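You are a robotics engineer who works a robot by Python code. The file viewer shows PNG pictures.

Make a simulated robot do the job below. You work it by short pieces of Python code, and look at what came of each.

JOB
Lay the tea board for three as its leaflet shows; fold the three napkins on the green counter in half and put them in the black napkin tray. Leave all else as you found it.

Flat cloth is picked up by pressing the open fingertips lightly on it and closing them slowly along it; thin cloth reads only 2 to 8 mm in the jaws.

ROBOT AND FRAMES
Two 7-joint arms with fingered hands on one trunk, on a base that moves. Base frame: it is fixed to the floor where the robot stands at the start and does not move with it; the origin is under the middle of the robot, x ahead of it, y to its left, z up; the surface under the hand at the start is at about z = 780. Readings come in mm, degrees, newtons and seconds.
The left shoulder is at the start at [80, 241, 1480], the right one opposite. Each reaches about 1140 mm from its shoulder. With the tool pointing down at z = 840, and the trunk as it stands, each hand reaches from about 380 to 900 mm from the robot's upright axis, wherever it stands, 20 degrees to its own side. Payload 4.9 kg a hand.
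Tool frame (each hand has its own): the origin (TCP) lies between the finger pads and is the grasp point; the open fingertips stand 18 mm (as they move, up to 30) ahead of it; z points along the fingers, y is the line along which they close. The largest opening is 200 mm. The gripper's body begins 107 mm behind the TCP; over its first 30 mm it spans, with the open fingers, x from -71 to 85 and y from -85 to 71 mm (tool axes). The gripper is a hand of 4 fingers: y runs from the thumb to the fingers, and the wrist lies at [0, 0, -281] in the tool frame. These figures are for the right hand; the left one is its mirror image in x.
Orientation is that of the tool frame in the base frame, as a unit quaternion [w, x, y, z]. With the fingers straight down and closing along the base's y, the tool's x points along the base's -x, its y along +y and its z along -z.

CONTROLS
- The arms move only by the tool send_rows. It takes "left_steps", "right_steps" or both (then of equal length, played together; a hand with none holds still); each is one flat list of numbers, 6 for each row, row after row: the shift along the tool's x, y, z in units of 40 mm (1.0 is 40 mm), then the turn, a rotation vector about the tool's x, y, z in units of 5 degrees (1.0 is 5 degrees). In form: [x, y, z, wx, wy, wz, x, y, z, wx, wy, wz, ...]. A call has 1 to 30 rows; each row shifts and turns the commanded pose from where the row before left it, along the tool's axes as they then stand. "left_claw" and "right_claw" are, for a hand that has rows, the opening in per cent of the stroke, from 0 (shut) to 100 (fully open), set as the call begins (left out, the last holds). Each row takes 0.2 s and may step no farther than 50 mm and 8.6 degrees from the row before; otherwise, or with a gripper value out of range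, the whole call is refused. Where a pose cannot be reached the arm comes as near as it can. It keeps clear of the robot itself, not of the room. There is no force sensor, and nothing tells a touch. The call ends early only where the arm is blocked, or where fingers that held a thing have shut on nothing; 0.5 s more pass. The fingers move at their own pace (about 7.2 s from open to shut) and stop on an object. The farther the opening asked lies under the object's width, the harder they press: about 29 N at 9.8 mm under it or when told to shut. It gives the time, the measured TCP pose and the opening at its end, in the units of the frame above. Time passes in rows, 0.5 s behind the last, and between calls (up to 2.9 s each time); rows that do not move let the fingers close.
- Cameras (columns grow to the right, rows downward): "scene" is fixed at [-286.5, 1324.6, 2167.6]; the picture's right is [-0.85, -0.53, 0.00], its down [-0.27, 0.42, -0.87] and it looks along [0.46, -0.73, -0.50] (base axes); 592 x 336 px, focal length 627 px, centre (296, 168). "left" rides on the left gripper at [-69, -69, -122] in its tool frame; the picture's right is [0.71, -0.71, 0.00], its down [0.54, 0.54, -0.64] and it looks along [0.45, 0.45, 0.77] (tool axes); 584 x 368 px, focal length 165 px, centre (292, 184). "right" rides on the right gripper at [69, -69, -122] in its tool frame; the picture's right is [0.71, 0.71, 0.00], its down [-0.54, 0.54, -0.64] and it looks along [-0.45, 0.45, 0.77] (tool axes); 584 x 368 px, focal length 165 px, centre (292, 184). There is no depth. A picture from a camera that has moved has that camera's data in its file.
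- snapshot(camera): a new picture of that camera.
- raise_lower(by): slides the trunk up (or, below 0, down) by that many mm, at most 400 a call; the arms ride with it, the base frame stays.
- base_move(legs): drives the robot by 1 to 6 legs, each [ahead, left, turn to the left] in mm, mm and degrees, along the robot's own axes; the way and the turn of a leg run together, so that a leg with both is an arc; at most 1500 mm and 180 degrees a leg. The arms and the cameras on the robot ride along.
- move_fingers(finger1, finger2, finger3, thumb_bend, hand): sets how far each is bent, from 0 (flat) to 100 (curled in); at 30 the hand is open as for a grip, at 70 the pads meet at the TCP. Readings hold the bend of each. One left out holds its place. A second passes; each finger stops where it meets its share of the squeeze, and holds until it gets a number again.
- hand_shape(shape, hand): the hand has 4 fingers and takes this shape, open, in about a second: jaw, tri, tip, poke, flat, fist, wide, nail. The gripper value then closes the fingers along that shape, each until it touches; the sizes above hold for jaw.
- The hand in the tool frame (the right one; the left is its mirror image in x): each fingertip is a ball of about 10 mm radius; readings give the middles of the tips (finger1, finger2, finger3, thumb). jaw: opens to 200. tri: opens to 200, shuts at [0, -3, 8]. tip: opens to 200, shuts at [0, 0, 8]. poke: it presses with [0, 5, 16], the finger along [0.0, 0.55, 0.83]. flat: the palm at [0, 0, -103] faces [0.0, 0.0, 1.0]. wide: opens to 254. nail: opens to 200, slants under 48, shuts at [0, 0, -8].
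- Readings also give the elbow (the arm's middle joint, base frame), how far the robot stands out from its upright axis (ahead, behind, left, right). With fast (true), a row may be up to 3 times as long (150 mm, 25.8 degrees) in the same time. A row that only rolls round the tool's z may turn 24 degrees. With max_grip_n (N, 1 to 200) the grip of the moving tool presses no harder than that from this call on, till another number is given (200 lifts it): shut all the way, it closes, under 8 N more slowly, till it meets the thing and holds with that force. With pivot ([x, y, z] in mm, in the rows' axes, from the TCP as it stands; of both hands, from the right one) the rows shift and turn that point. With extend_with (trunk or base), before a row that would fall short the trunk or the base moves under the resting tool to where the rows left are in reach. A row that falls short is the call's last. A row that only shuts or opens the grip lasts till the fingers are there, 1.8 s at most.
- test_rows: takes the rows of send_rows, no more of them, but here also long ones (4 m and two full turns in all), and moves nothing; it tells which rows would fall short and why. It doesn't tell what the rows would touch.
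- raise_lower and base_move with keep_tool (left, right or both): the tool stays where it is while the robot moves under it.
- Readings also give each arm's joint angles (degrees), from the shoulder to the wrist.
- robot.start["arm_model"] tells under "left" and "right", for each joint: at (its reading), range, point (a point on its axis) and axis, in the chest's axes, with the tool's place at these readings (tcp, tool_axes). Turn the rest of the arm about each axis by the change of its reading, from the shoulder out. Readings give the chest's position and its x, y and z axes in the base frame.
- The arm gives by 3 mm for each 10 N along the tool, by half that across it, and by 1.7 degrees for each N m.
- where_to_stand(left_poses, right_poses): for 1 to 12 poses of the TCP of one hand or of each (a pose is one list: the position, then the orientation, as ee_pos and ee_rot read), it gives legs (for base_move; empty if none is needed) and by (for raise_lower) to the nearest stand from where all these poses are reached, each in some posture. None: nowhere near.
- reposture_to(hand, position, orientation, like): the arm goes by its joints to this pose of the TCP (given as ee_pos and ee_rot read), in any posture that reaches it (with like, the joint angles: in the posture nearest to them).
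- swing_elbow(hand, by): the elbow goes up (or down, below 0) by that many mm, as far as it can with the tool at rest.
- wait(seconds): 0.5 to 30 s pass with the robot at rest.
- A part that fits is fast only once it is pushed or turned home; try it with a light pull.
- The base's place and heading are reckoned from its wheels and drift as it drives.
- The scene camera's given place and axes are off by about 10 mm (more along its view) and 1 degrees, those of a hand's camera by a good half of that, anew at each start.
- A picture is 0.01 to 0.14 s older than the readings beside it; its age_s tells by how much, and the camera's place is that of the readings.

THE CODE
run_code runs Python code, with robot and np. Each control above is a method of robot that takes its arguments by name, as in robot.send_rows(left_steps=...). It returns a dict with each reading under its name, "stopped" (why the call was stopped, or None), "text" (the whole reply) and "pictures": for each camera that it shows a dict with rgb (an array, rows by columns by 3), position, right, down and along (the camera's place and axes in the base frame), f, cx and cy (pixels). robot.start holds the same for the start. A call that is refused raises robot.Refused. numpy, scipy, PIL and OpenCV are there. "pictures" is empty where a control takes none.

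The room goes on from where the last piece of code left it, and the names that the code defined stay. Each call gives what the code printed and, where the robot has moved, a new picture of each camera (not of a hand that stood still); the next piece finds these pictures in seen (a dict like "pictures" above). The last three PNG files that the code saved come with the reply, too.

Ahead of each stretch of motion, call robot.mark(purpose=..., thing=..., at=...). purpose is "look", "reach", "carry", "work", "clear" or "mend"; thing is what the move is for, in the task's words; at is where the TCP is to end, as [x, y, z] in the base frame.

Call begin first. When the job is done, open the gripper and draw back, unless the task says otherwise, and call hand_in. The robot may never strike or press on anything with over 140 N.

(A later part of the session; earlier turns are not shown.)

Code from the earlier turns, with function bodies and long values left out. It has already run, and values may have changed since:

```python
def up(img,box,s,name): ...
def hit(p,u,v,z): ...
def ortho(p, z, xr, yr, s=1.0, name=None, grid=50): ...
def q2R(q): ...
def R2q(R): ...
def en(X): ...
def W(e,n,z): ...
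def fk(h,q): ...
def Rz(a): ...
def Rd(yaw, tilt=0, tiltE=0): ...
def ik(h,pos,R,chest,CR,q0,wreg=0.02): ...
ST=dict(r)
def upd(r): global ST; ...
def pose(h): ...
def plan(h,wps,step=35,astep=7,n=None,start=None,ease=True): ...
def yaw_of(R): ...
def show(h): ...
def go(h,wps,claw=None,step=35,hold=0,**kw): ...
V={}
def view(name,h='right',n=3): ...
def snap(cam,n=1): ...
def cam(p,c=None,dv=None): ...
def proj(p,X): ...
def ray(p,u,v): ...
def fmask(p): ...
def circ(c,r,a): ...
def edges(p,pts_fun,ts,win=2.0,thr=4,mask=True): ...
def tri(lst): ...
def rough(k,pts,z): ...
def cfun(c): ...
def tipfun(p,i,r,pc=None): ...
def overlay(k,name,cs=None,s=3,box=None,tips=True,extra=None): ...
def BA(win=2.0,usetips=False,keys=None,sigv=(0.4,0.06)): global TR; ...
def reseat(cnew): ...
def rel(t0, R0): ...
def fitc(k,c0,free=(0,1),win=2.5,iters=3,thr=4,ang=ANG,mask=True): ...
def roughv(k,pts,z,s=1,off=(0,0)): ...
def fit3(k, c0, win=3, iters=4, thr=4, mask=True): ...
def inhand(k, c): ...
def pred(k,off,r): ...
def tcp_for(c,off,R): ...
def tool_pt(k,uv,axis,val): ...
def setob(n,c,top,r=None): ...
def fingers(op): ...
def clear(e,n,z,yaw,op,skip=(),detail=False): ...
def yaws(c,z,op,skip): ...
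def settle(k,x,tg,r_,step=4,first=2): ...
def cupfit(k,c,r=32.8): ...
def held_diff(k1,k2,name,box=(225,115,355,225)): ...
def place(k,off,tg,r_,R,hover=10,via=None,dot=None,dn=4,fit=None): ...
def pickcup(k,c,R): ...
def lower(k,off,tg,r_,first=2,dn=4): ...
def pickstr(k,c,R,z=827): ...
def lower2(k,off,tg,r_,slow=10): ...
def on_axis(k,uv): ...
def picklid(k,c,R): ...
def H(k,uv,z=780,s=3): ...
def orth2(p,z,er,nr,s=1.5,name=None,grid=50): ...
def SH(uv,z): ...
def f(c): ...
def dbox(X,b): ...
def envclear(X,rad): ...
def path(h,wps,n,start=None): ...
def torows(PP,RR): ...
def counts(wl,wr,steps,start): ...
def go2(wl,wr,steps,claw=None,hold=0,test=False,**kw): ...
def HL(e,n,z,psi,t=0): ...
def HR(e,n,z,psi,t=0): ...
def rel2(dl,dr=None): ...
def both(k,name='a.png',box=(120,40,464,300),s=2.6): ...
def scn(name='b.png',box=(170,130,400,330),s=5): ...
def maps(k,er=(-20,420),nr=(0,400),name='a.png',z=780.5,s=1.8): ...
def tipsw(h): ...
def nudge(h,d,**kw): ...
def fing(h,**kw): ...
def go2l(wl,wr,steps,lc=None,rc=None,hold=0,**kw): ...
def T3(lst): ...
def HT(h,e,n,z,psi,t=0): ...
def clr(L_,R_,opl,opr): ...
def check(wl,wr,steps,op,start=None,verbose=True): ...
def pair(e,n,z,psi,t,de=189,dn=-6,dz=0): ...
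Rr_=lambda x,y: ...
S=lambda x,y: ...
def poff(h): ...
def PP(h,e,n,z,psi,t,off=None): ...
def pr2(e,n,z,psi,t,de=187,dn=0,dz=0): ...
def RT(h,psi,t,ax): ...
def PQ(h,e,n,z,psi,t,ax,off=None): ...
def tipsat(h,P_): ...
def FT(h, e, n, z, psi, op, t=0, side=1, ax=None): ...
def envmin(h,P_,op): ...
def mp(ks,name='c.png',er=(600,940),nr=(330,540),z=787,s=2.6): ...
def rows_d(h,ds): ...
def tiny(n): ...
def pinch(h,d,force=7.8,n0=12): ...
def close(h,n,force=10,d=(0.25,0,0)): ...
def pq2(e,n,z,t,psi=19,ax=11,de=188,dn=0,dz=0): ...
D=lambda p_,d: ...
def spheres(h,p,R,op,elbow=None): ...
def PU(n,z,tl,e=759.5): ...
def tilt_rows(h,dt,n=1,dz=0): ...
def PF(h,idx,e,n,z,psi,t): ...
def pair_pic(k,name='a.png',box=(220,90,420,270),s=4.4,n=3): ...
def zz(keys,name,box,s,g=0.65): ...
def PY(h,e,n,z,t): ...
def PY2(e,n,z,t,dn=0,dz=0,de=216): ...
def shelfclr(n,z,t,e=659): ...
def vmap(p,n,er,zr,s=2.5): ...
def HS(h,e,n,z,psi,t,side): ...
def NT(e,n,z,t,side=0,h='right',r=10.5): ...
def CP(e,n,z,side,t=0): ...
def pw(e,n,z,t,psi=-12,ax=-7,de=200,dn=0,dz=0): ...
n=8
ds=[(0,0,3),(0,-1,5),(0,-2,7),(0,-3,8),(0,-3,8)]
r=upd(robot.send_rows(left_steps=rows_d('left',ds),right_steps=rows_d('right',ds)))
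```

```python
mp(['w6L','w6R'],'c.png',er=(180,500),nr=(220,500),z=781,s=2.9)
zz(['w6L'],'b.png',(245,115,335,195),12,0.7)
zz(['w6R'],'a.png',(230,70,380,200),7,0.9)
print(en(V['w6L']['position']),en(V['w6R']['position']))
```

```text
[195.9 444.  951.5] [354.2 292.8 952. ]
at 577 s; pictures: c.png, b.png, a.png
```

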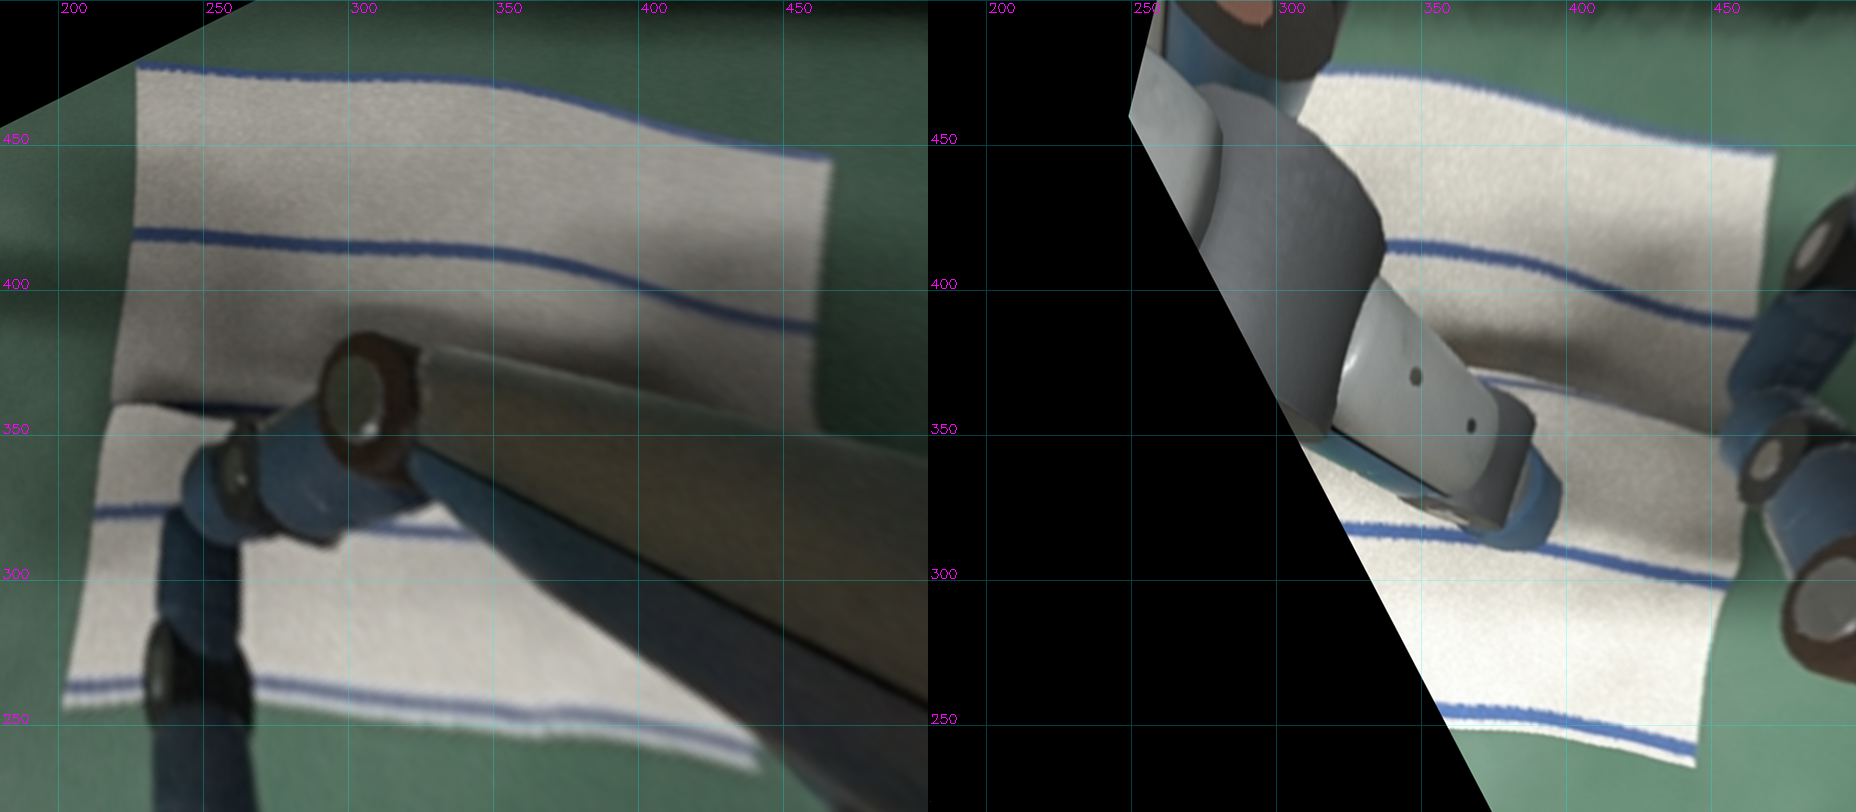

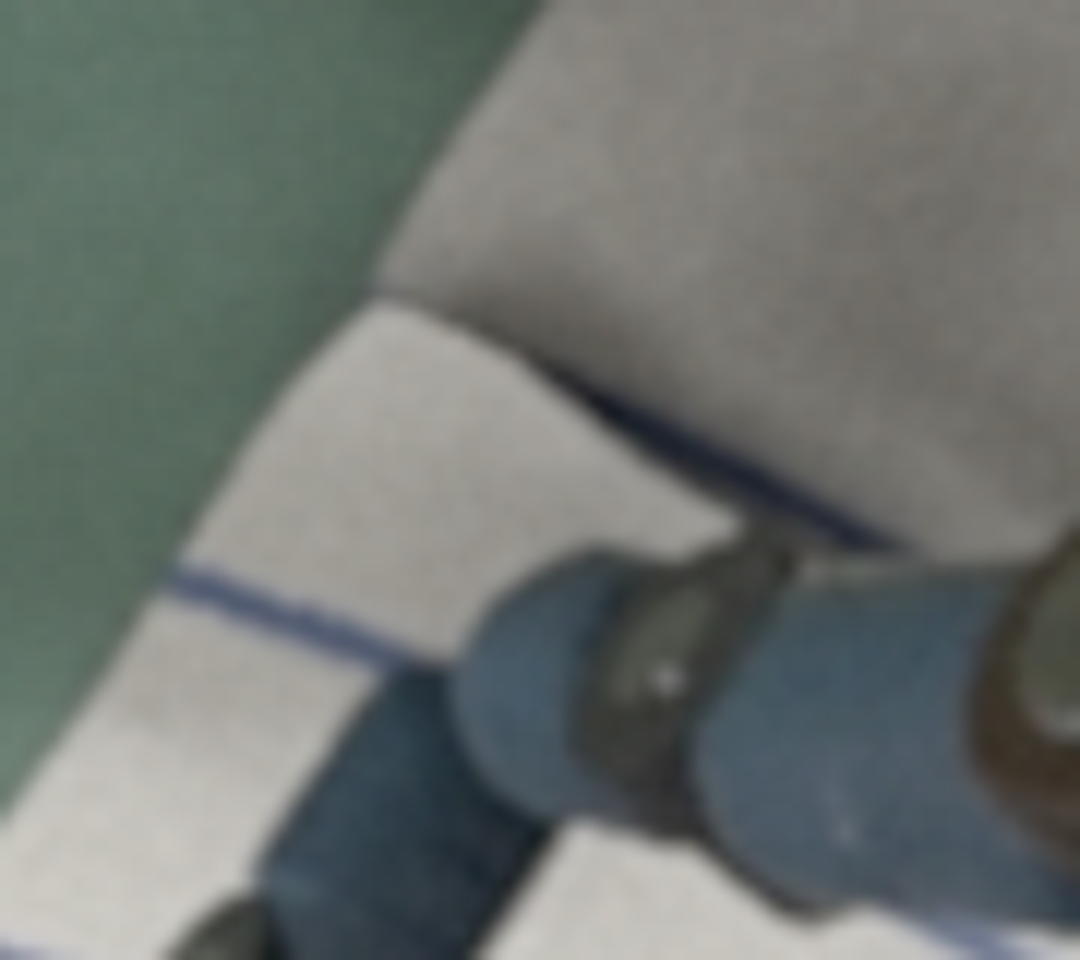

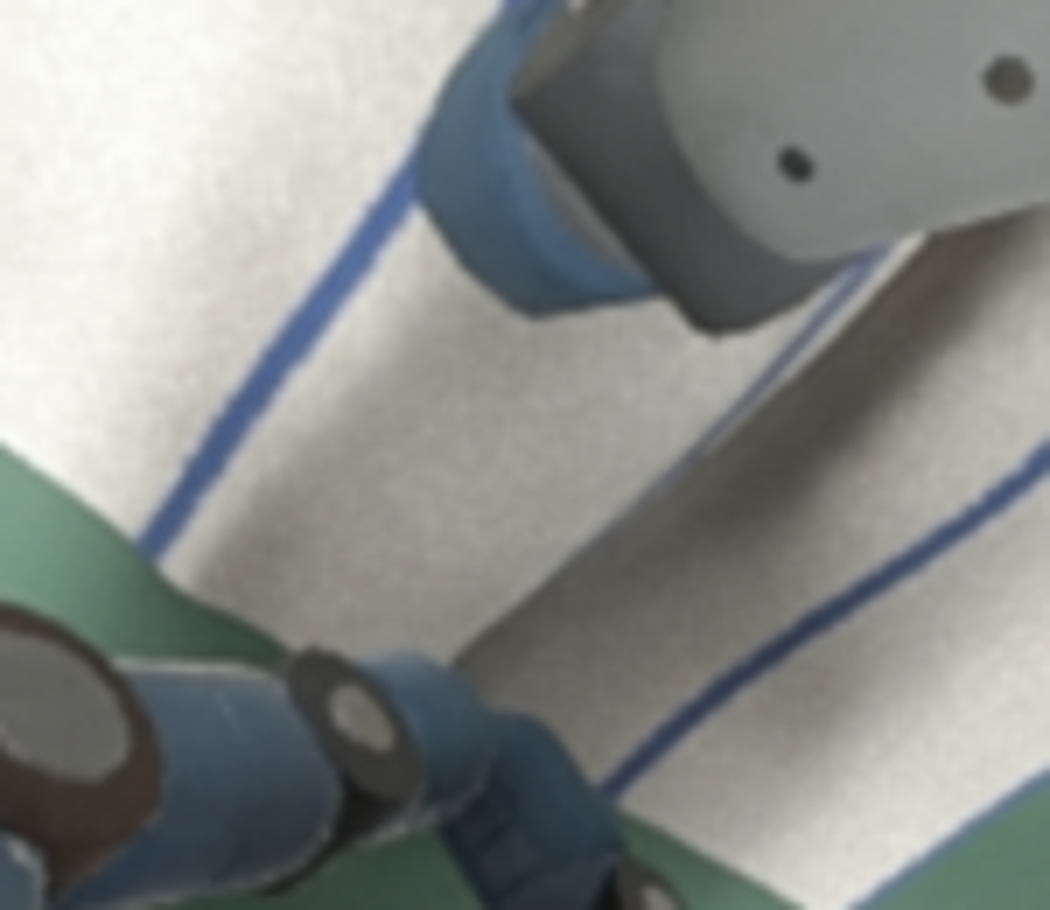

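```python
robot.mark(purpose='mend',thing='white napkin',at=[float(x) for x in HT('right',439,339,799,-18,0)[0]])
go2([HT('left',240,369,822,-18,-0.6)],[HT('right',439,339,822,-18,0.6)],[4],claw=(25,24),hold=3,max_grip_n=20)
print(ST['left_fingertips'],ST['right_fingertips'])
go2([HT('left',240,369,806,-18,-0.6),HT('left',240,369,798.7,-18,-0.6)],[HT('right',439,339,806,-18,0.6),HT('right',439,339,798.7,-18,0.6)],[8,4])
print(tipsw('left')[[1,3]],tipsw('right')[[1,3]])
both('w7','a.png',box=(190,70,420,260),s=4)
```

```text
left t 578.9 enz [240.4 368.5 822.3] yaw 71.7 zaxis [-0.006, -0.011, -1.0] open 49.5 q [41.8, 60.5, -90.1, 89.9, 60.5, -90.4, -150.3] stopped None
right t 578.9 enz [438.8 338.7 822.1] yaw -108.2 zaxis [0.003, 0.006, -1.0] open 48.0 q [16.1, 90.0, -122.2, 88.8, 90.0, -57.8, 91.4] stopped None
[[-147.1, -0.3, -13.9], [0.2, 35.0, 8.5], [146.6, 0.2, -13.6], [-0.4, -34.8, 7.9]] [[145.8, 0.1, -14.1], [-0.5, 33.3, 7.7], [-146.1, -0.1, -14.2], [0.3, -33.9, 7.6]]
left t 580.4 enz [240.  369.2 799.7] yaw 71.7 zaxis [-0.004, -0.01, -1.0] open 49.9 q [41.5, 59.7, -91.7, 88.0, 59.7, -87.9, -151.0] stopped None
right t 580.4 enz [439.1 339.1 799.8] yaw -107.7 zaxis [0.009, 0.011, -1.0] open 48.4 q [15.4, 87.8, -123.0, 86.8, 88.3, -57.1, 90.8] stopped None
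[[229.7 337.8 792.4]
 [250.5 402.3 791.4]] [[449.8 370.7 792.5]
 [428.6 307.  791.7]]
at 580 s; pictures: scene, right, left, a.png
```

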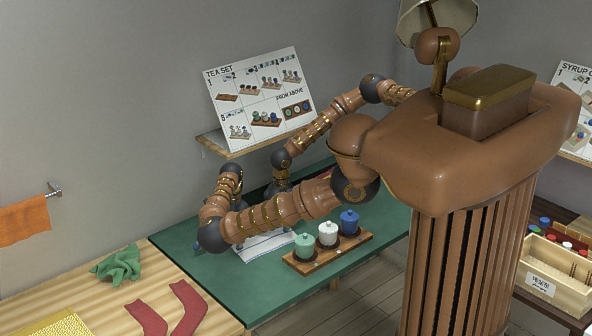

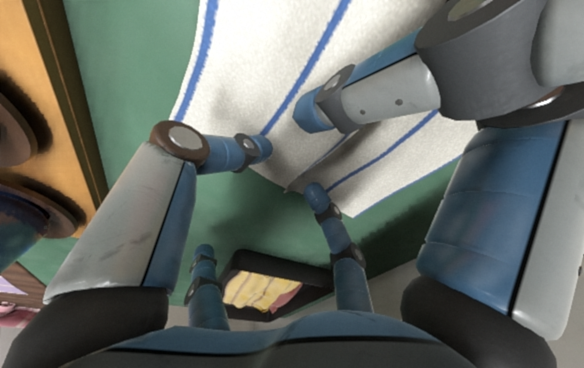

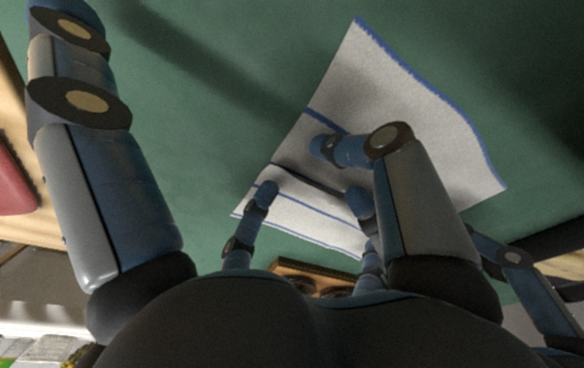

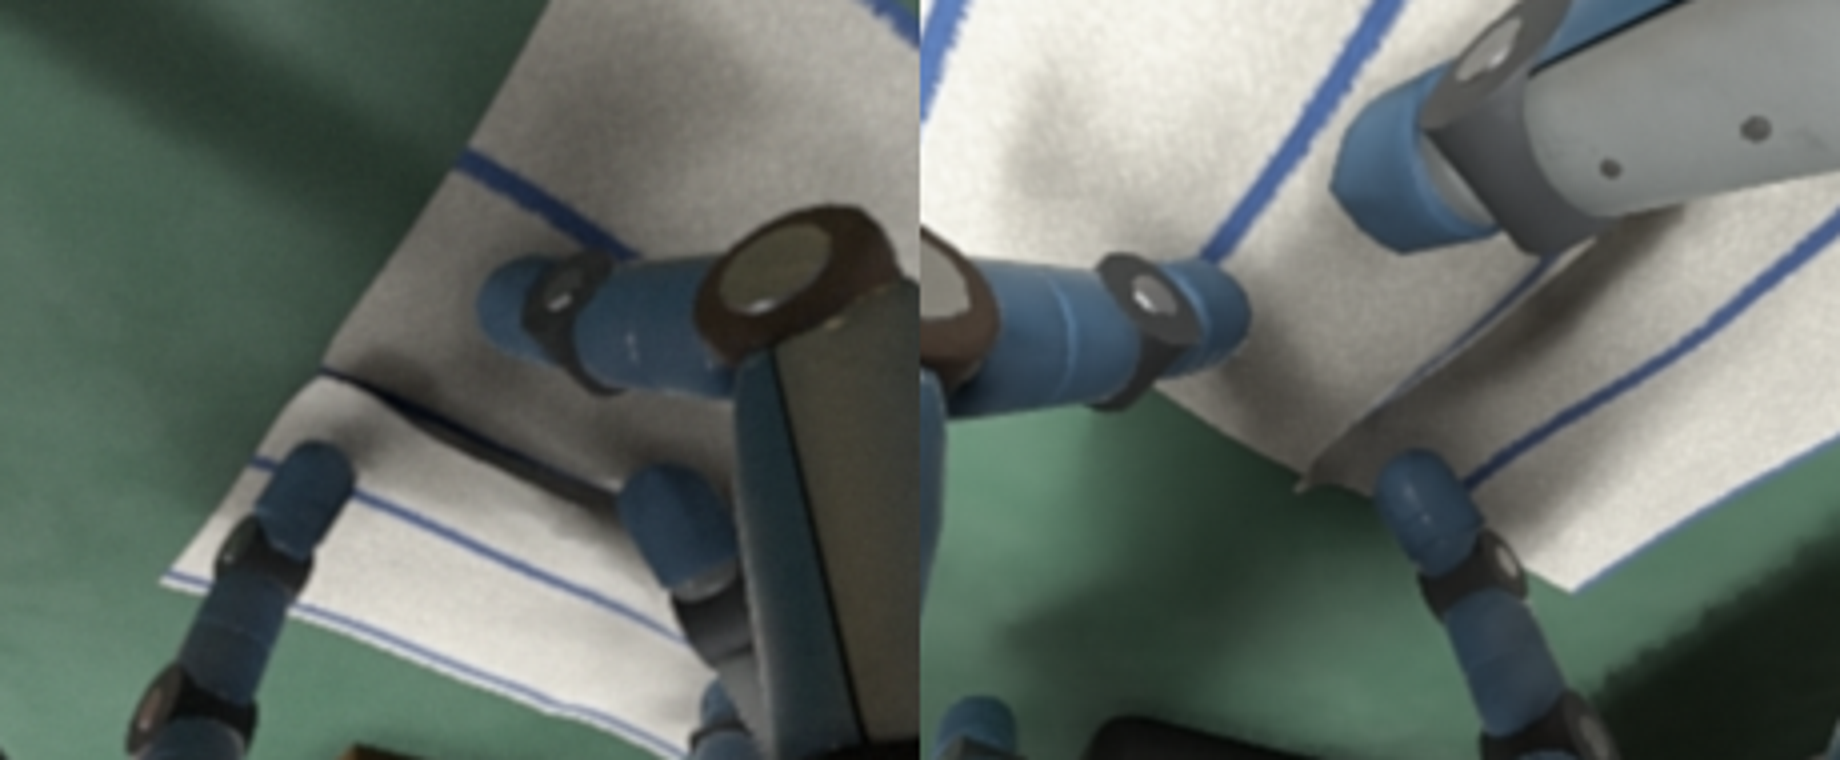

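```python
robot.mark(purpose='work',thing='white napkin',at=[float(x) for x in pose('right')[0]])
n=6; ds=[(0.2*(1 if i<n//2 else -1),0,-0.4 if i==0 else 0) for i in range(n)]
r=upd(robot.send_rows(left_steps=rows_d('left',ds),right_steps=rows_d('right',ds),left_claw=7,right_claw=7,max_grip_n=9))
print(r['stopped'],ST['left_fingertips'],ST['right_fingertips'],ST['left_ee_pos'][2],ST['right_ee_pos'][2])
both('w8','a.png',box=(190,70,420,260),s=4)
mp(['w8L','w8R'],'c.png',er=(180,500),nr=(220,500),z=781,s=2.9)
```

```text
None [[-123.0, 0.2, 3.1], [0.1, 8.3, 2.0], [124.2, -0.4, 3.9], [-0.2, -9.3, 4.4]] [[115.8, 0.1, 7.5], [0.0, 7.1, 2.7], [-115.3, -0.1, 6.5], [-0.8, -10.8, 3.8]] 797.9 798.5
at 583 s; pictures: scene, right, left, a.png, c.png
```

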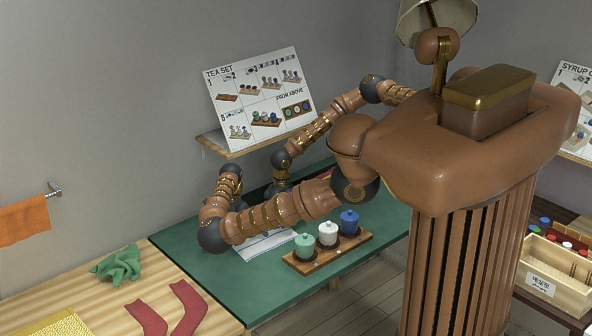

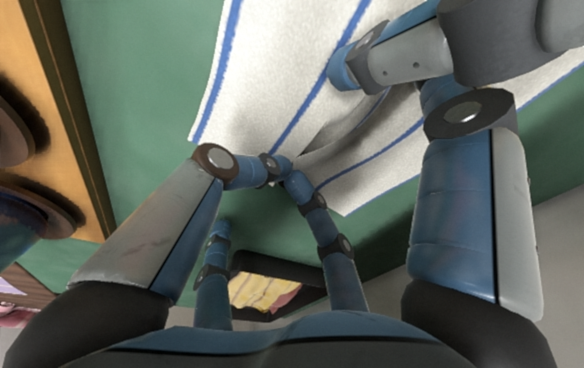

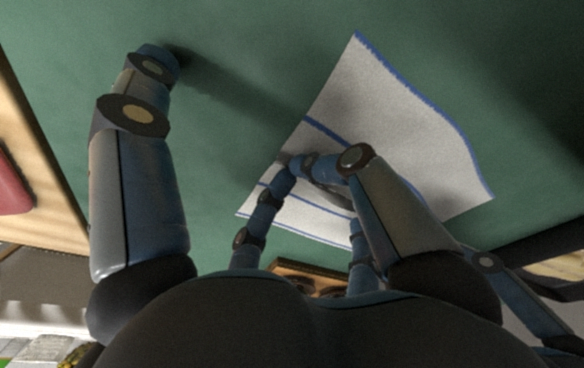

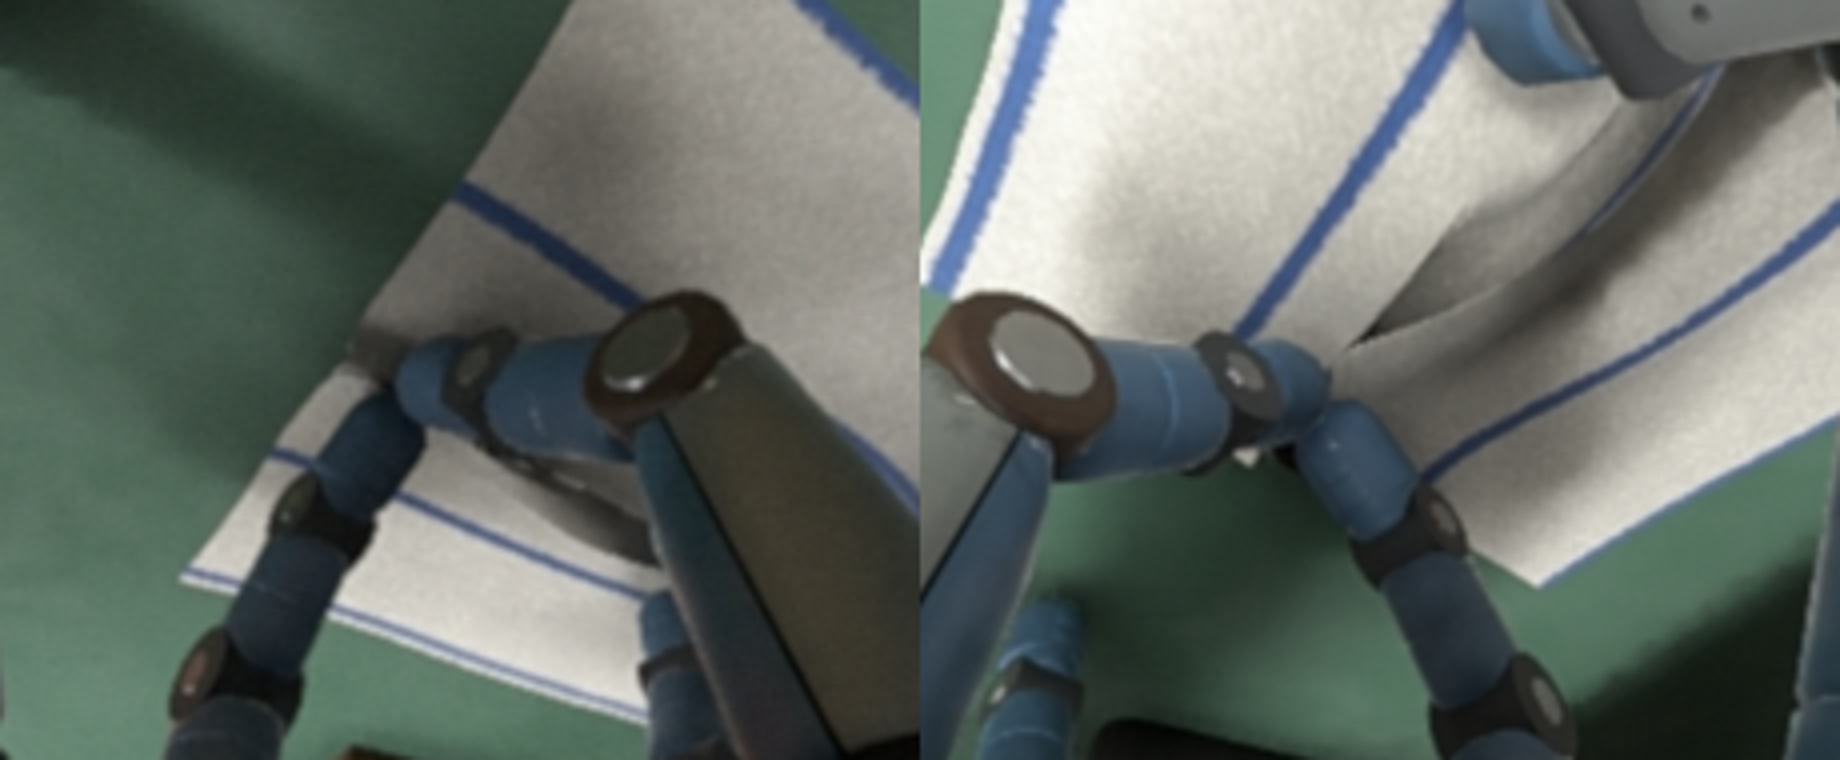

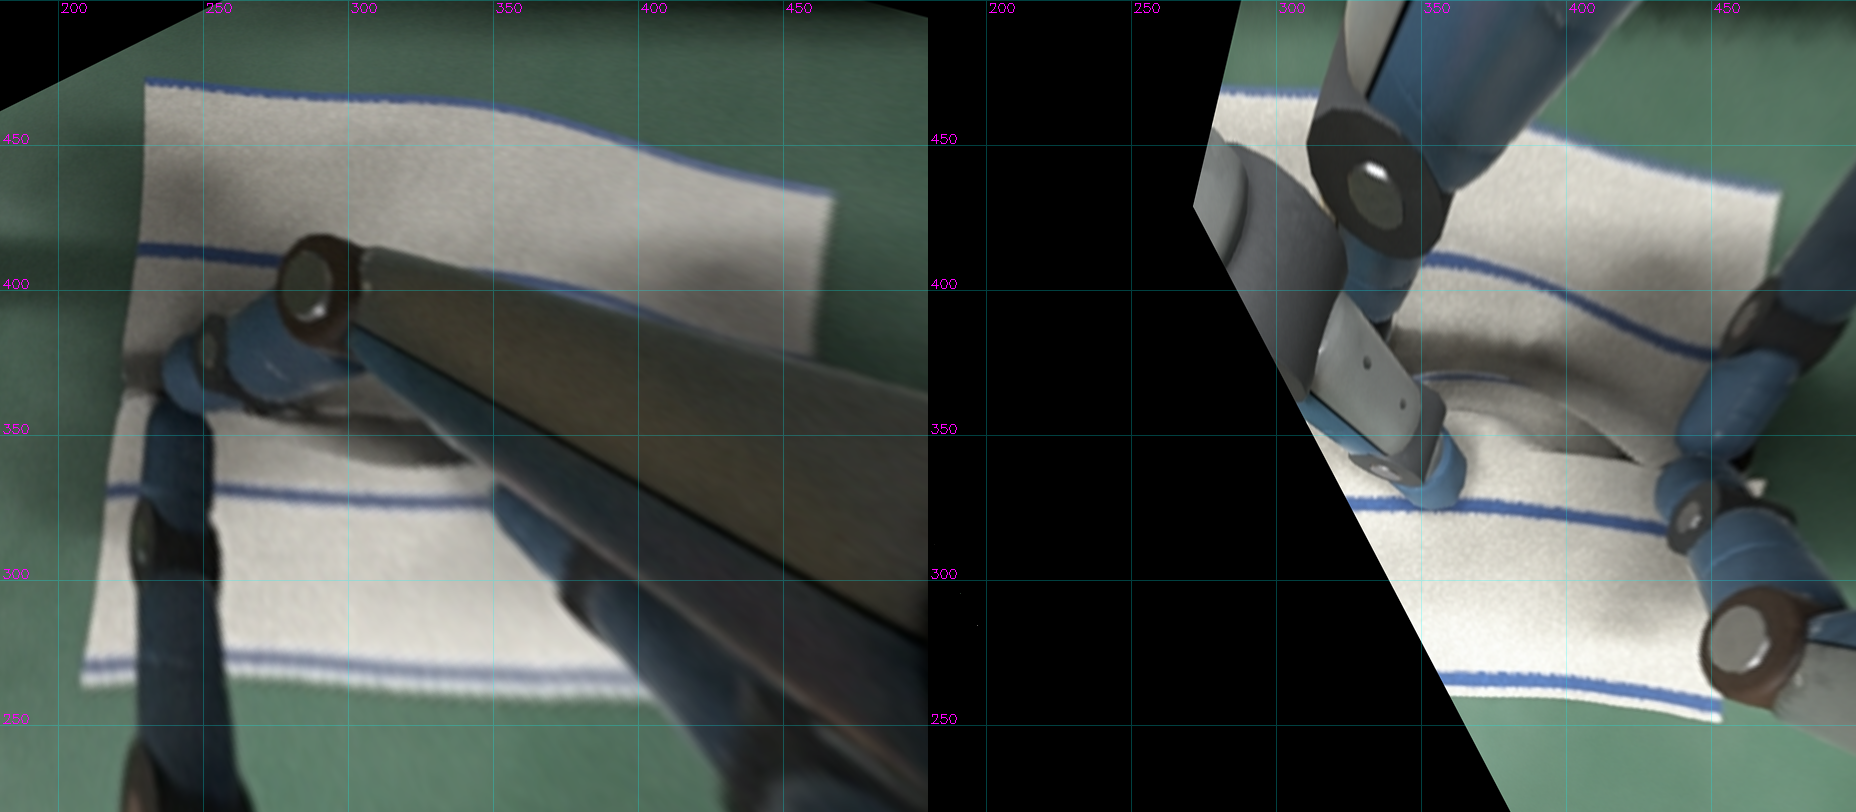

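```python
fing('left',finger1=0,finger3=0,finger2=76,thumb_bend=76); fing('right',finger1=0,finger3=0,finger2=76,thumb_bend=76)
view('w9L','left',3); view('w9R','right',3)
robot.mark(purpose='carry',thing='white napkin',at=[float(x) for x in pw(664,455,826,26)[1][0]])
ds=[(0,0,3),(0,0,4),(0,-1,5),(0,-1,6)]
r=upd(robot.send_rows(left_steps=rows_d('left',ds),right_steps=rows_d('right',ds)))
print(r['stopped'],ST['left_fingertips'],ST['right_fingertips'])
view('w10L','left',3); view('w10R','right',3)
zz(['w9L','w10L'],'b.png',(235,110,375,230),6.5,0.7)
zz(['w9R','w10R'],'a.png',(230,70,400,220),5.4,0.9)
```

```text
left [[-0.3, 10.0, 5.3], [0.5, -4.8, 5.0]] [16.0, 71.0, 16.0, 71.0] z 798.7 None
right [[-0.1, 9.4, 4.9], [-0.2, -5.8, 5.8]] [14.0, 71.0, 11.0, 71.0] z 798.6 None
None [[-138.9, -0.3, -9.4], [-0.9, 10.8, 6.6], [139.8, 0.6, -10.1], [0.1, -4.9, 3.6]] [[128.1, 0.3, 2.3], [-0.1, 9.4, 4.9], [-136.7, 0.2, -6.7], [0.1, -4.3, 5.9]]
at 588 s; pictures: scene, right, left, b.png, a.png
```

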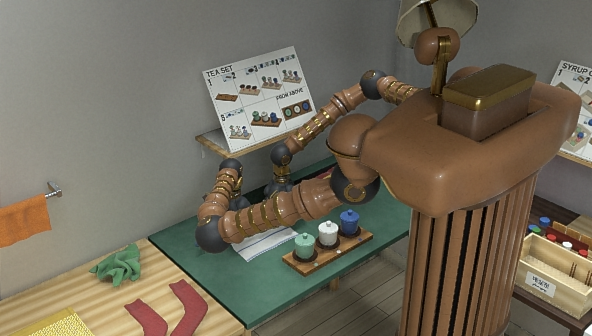

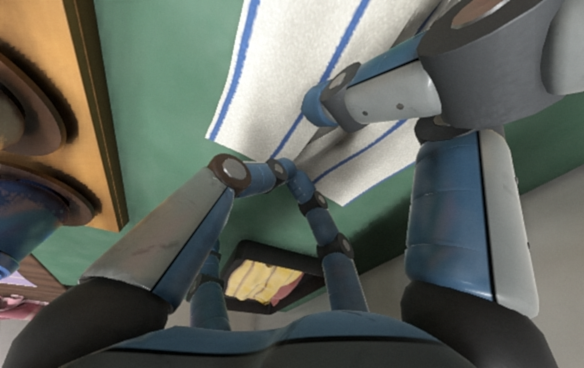

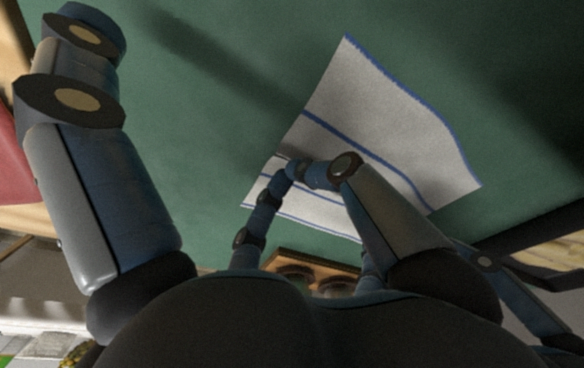

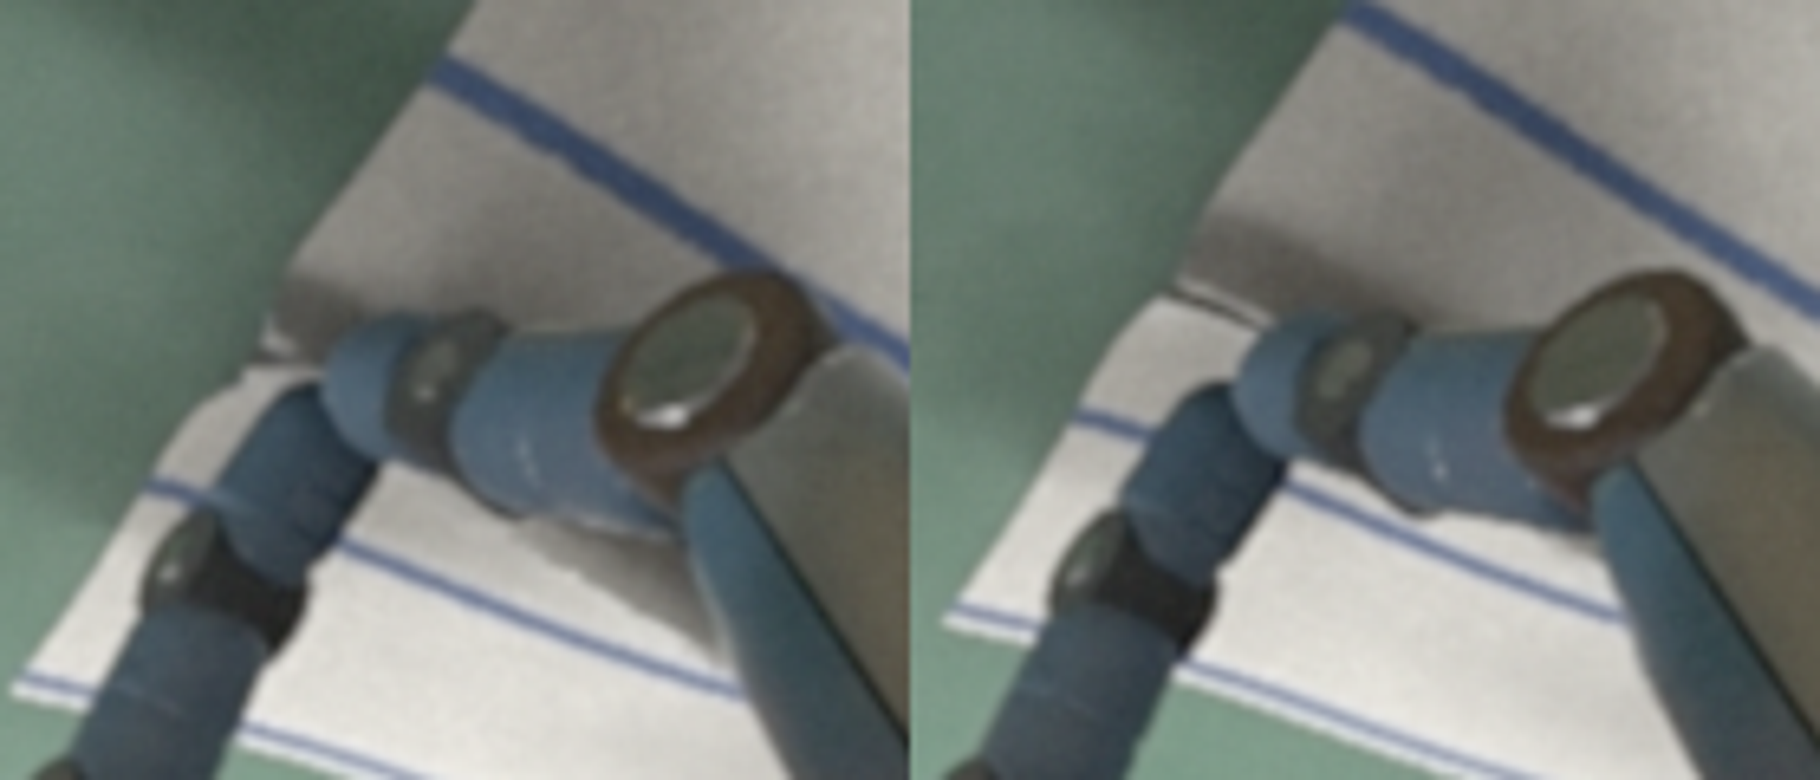

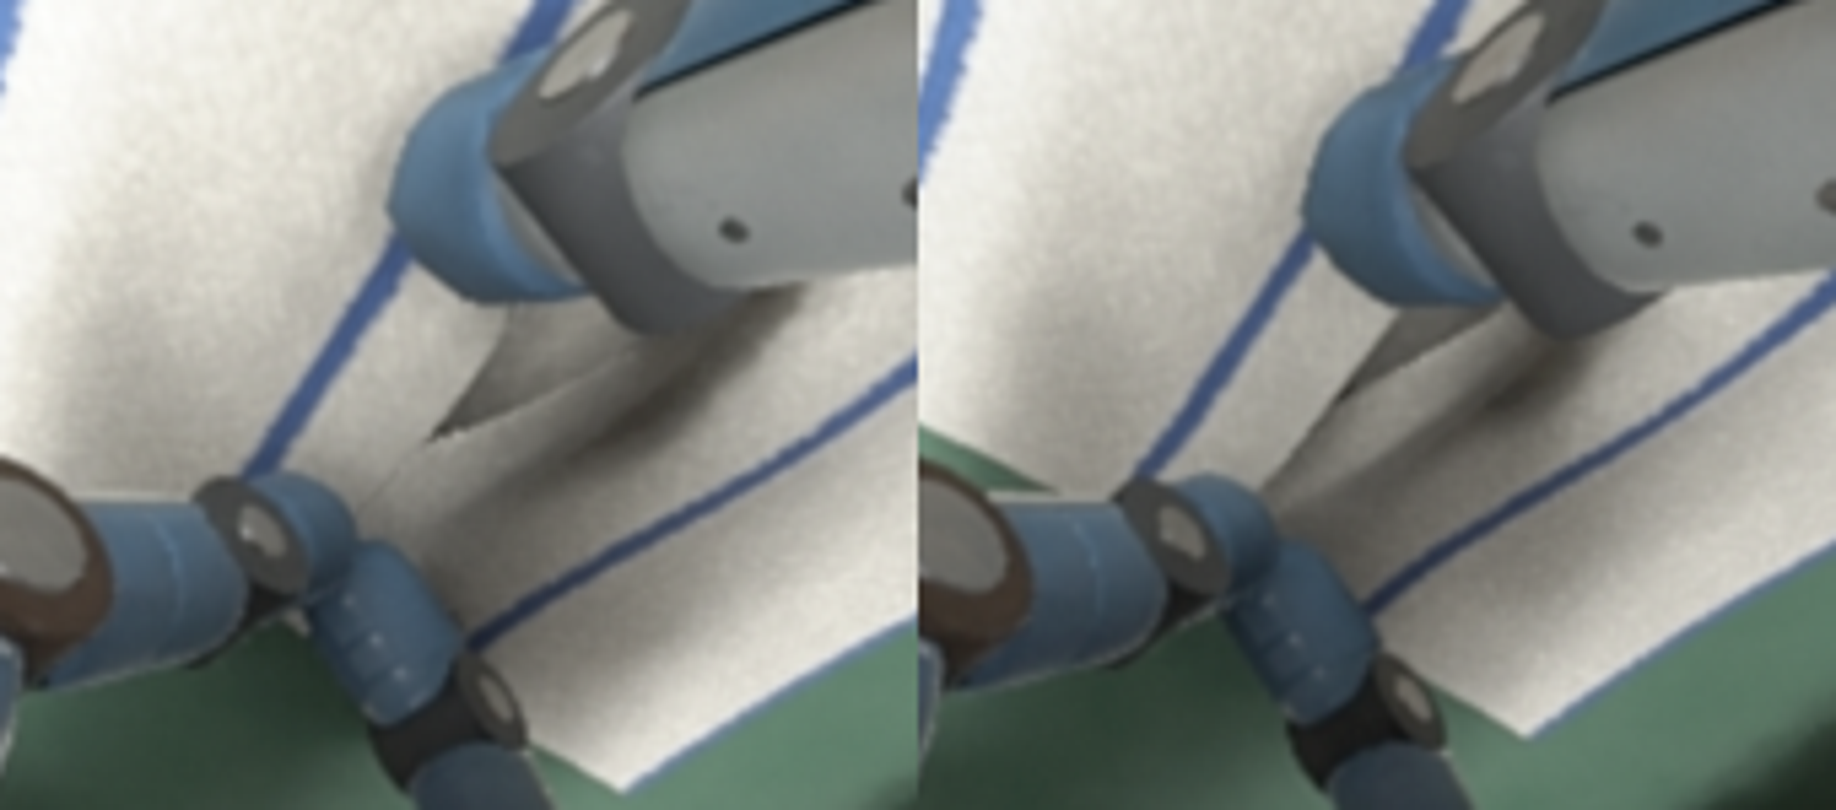

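```python
mp(['w10L','w10R'],'c.png',er=(180,500),nr=(220,500),z=781,s=2.9)
show('left');show('right');print(ST['left_bend'],ST['right_bend'])
```

```text
left t 587.5 enz [240.  367.2 816.4] yaw 72.1 zaxis [-0.0, -0.011, -1.0] open 124.8 q [42.0, 60.4, -90.8, 89.7, 60.6, -89.4, -150.0] stopped None
right t 587.5 enz [438.9 336.9 816.4] yaw -107.7 zaxis [0.01, 0.01, -1.0] open 113.9 q [15.7, 89.6, -122.8, 88.6, 89.3, -57.5, 91.5] stopped None
[9.0, 70.0, 1.0, 72.0] [16.0, 71.0, 11.0, 72.0]
at 588 s; pictures: c.png
```

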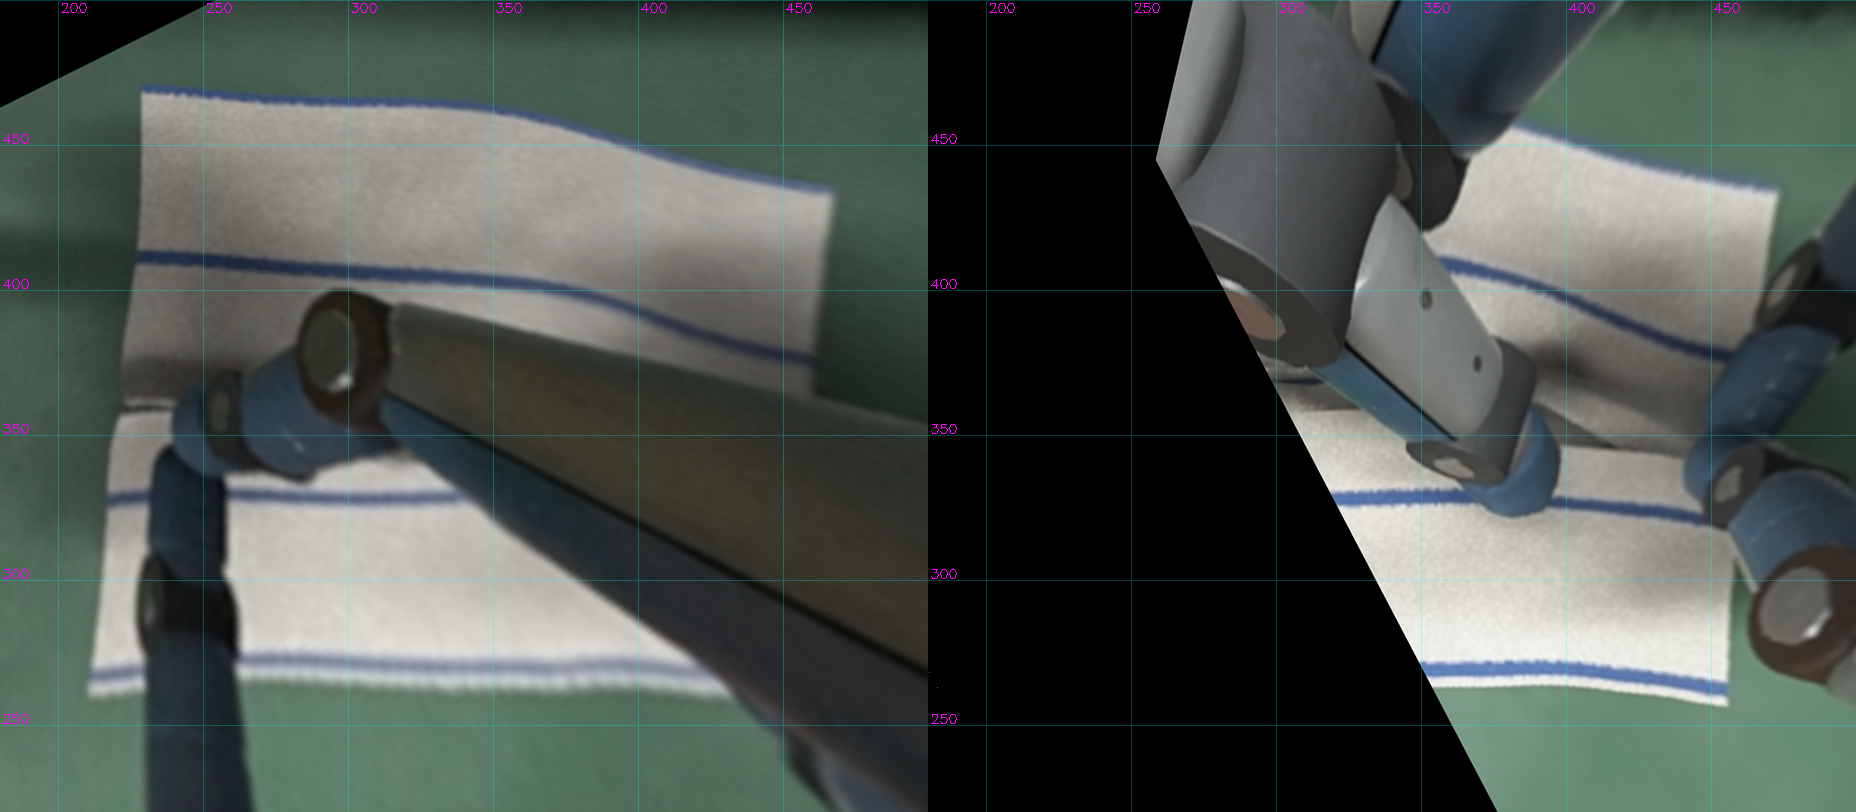

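```python
robot.mark(purpose='mend',thing='white napkin',at=[float(x) for x in HT('right',438,351,798,-18,0)[0]])
go2([HT('left',241,370,820,-18,0)],[HT('right',437,351,820,-18,0)],[4],max_grip_n=25)
fing('left',finger1=0,finger3=0,finger2=57,thumb_bend=57); fing('right',finger1=0,finger3=0,finger2=62,thumb_bend=62)
go2([HT('left',241,370,806,-18,0),HT('left',241,370,798,-18,0)],[HT('right',437,351,806,-18,0),HT('right',437,351,798,-18,0)],[8,4])
print(tipsw('left')[[1,3]],tipsw('right')[[1,3]])
fing('right',finger2=57,thumb_bend=57)
fing('left',finger2=53,thumb_bend=53); fing('right',finger2=53,thumb_bend=53)
fing('left',finger2=50,thumb_bend=50); fing('right',finger2=50,thumb_bend=50)
print(tipsw('left')[[1,3]],tipsw('right')[[1,3]])
view('w11L','left'); view('w11R')
mp(['w11L','w11R'],'c.png',er=(180,500),nr=(210,500),z=781,s=2.9)
```

```text
left t 588.9 enz [240.8 369.7 819.9] yaw 71.7 zaxis [0.0, 0.0, -1.0] open 124.8 q [42.1, 60.6, -90.7, 90.1, 60.3, -89.3, -150.2] stopped None
right t 588.9 enz [436.9 351.1 819.8] yaw -108.2 zaxis [-0.001, 0.007, -1.0] open 120.5 q [15.7, 89.0, -121.6, 86.3, 90.5, -58.0, 89.3] stopped None
left [[0.0, 30.7, 6.0], [0.2, -44.4, 8.1]] [9.0, 62.0, 1.0, 56.0] z 819.5 None
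right [[-0.5, 28.4, 7.7], [0.2, -31.0, 8.7]] [0.0, 62.0, 0.0, 62.0] z 819.9 None
left t 592.4 enz [240.6 370.2 799.9] yaw 72.1 zaxis [-0.0, -0.003, -1.0] open 132.2 q [41.7, 59.4, -91.4, 88.2, 59.3, -87.8, -150.6] stopped None
right t 592.4 enz [436.7 350.7 799.8] yaw -107.7 zaxis [-0.007, -0.004, -1.0] open 129.5 q [15.1, 87.4, -122.5, 84.2, 90.6, -57.0, 87.6] stopped None
[[226.5 328.5 792.1]
 [254.4 412.3 791.7]] [[445.2 379.6 791.5]
 [427.  321.2 791.3]]
right [[-0.2, 43.3, 6.8], [0.2, -44.5, 8.0]] [0.0, 57.0, 0.0, 56.0] z 799.0 None
left [[-0.7, 49.6, 7.3], [0.2, -51.9, 8.3]] [9.0, 54.0, 1.0, 53.0] z 799.3 None
right [[-0.3, 49.4, 7.6], [-0.8, -48.4, 7.9]] [0.0, 54.0, 0.0, 54.0] z 798.8 None
left [[0.0, 55.8, 7.9], [0.1, -58.7, 8.4]] [9.0, 51.0, 1.0, 50.0] z 799.4 None
right [[0.3, 57.1, 7.1], [0.4, -60.8, 8.0]] [0.0, 51.0, 0.0, 49.0] z 799.1 None
[[223.  315.3 791.5]
 [259.9 426.9 791.4]] [[453.8 405.1 791.9]
 [417.8 292.8 791.3]]
at 599 s; pictures: scene, right, left, c.png
```

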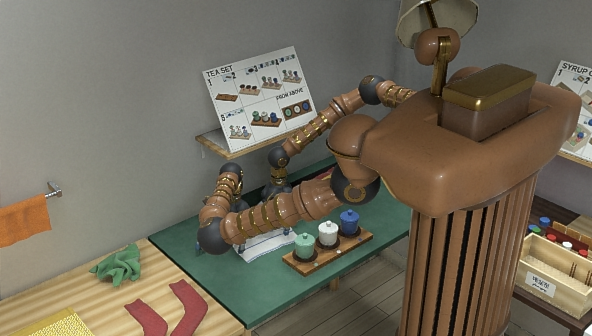

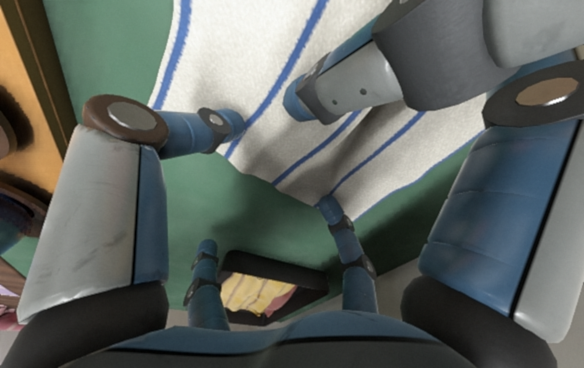

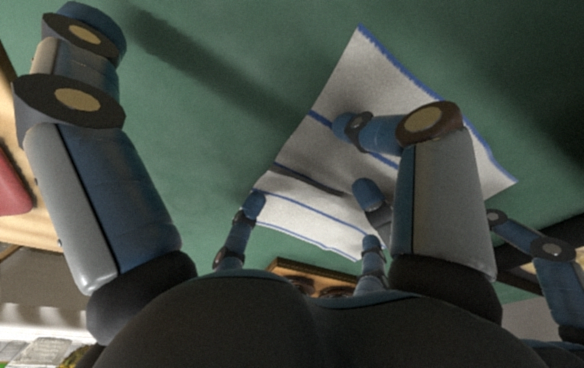

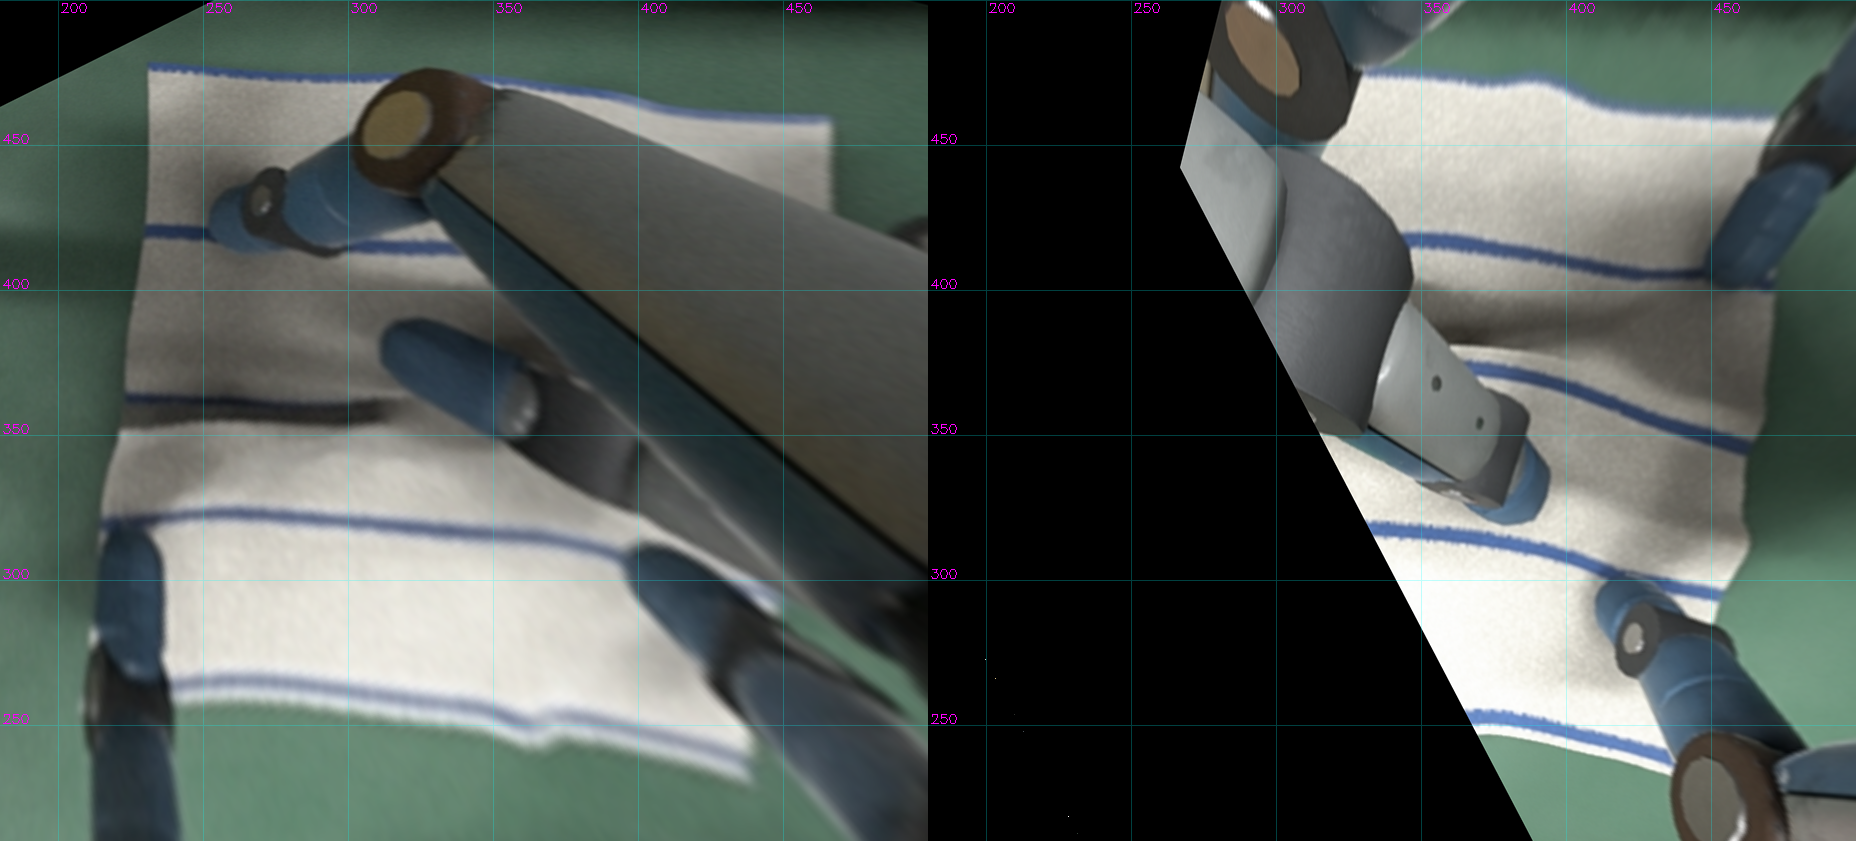

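```python
upd(robot.send_rows(left_steps=rows_d('left',[(0,0,-1.2)]),right_steps=rows_d('right',[(0,0,-0.6)])))
fing('left',finger2=46,thumb_bend=46); fing('right',finger2=47,thumb_bend=47)
print(tipsw('left')[[1,3]],tipsw('right')[[1,3]])
view('w12L','left'); view('w12R')
mp(['w12L','w12R'],'c.png',er=(180,500),nr=(210,500),z=781,s=2.9)
```

```text
left [[-0.4, 64.7, 7.4], [0.3, -70.0, 7.6]] [9.0, 49.0, 1.0, 46.0] z 799.1 None
right [[0.0, 67.3, 7.6], [0.5, -67.9, 8.5]] [0.0, 47.0, 0.0, 47.0] z 799.2 None
[[221.3 309.5 792. ]
 [263.2 437.5 791.2]] [[457.6 416.4 791.8]
 [416.  287.8 790.5]]
at 602 s; pictures: scene, left, c.png
```

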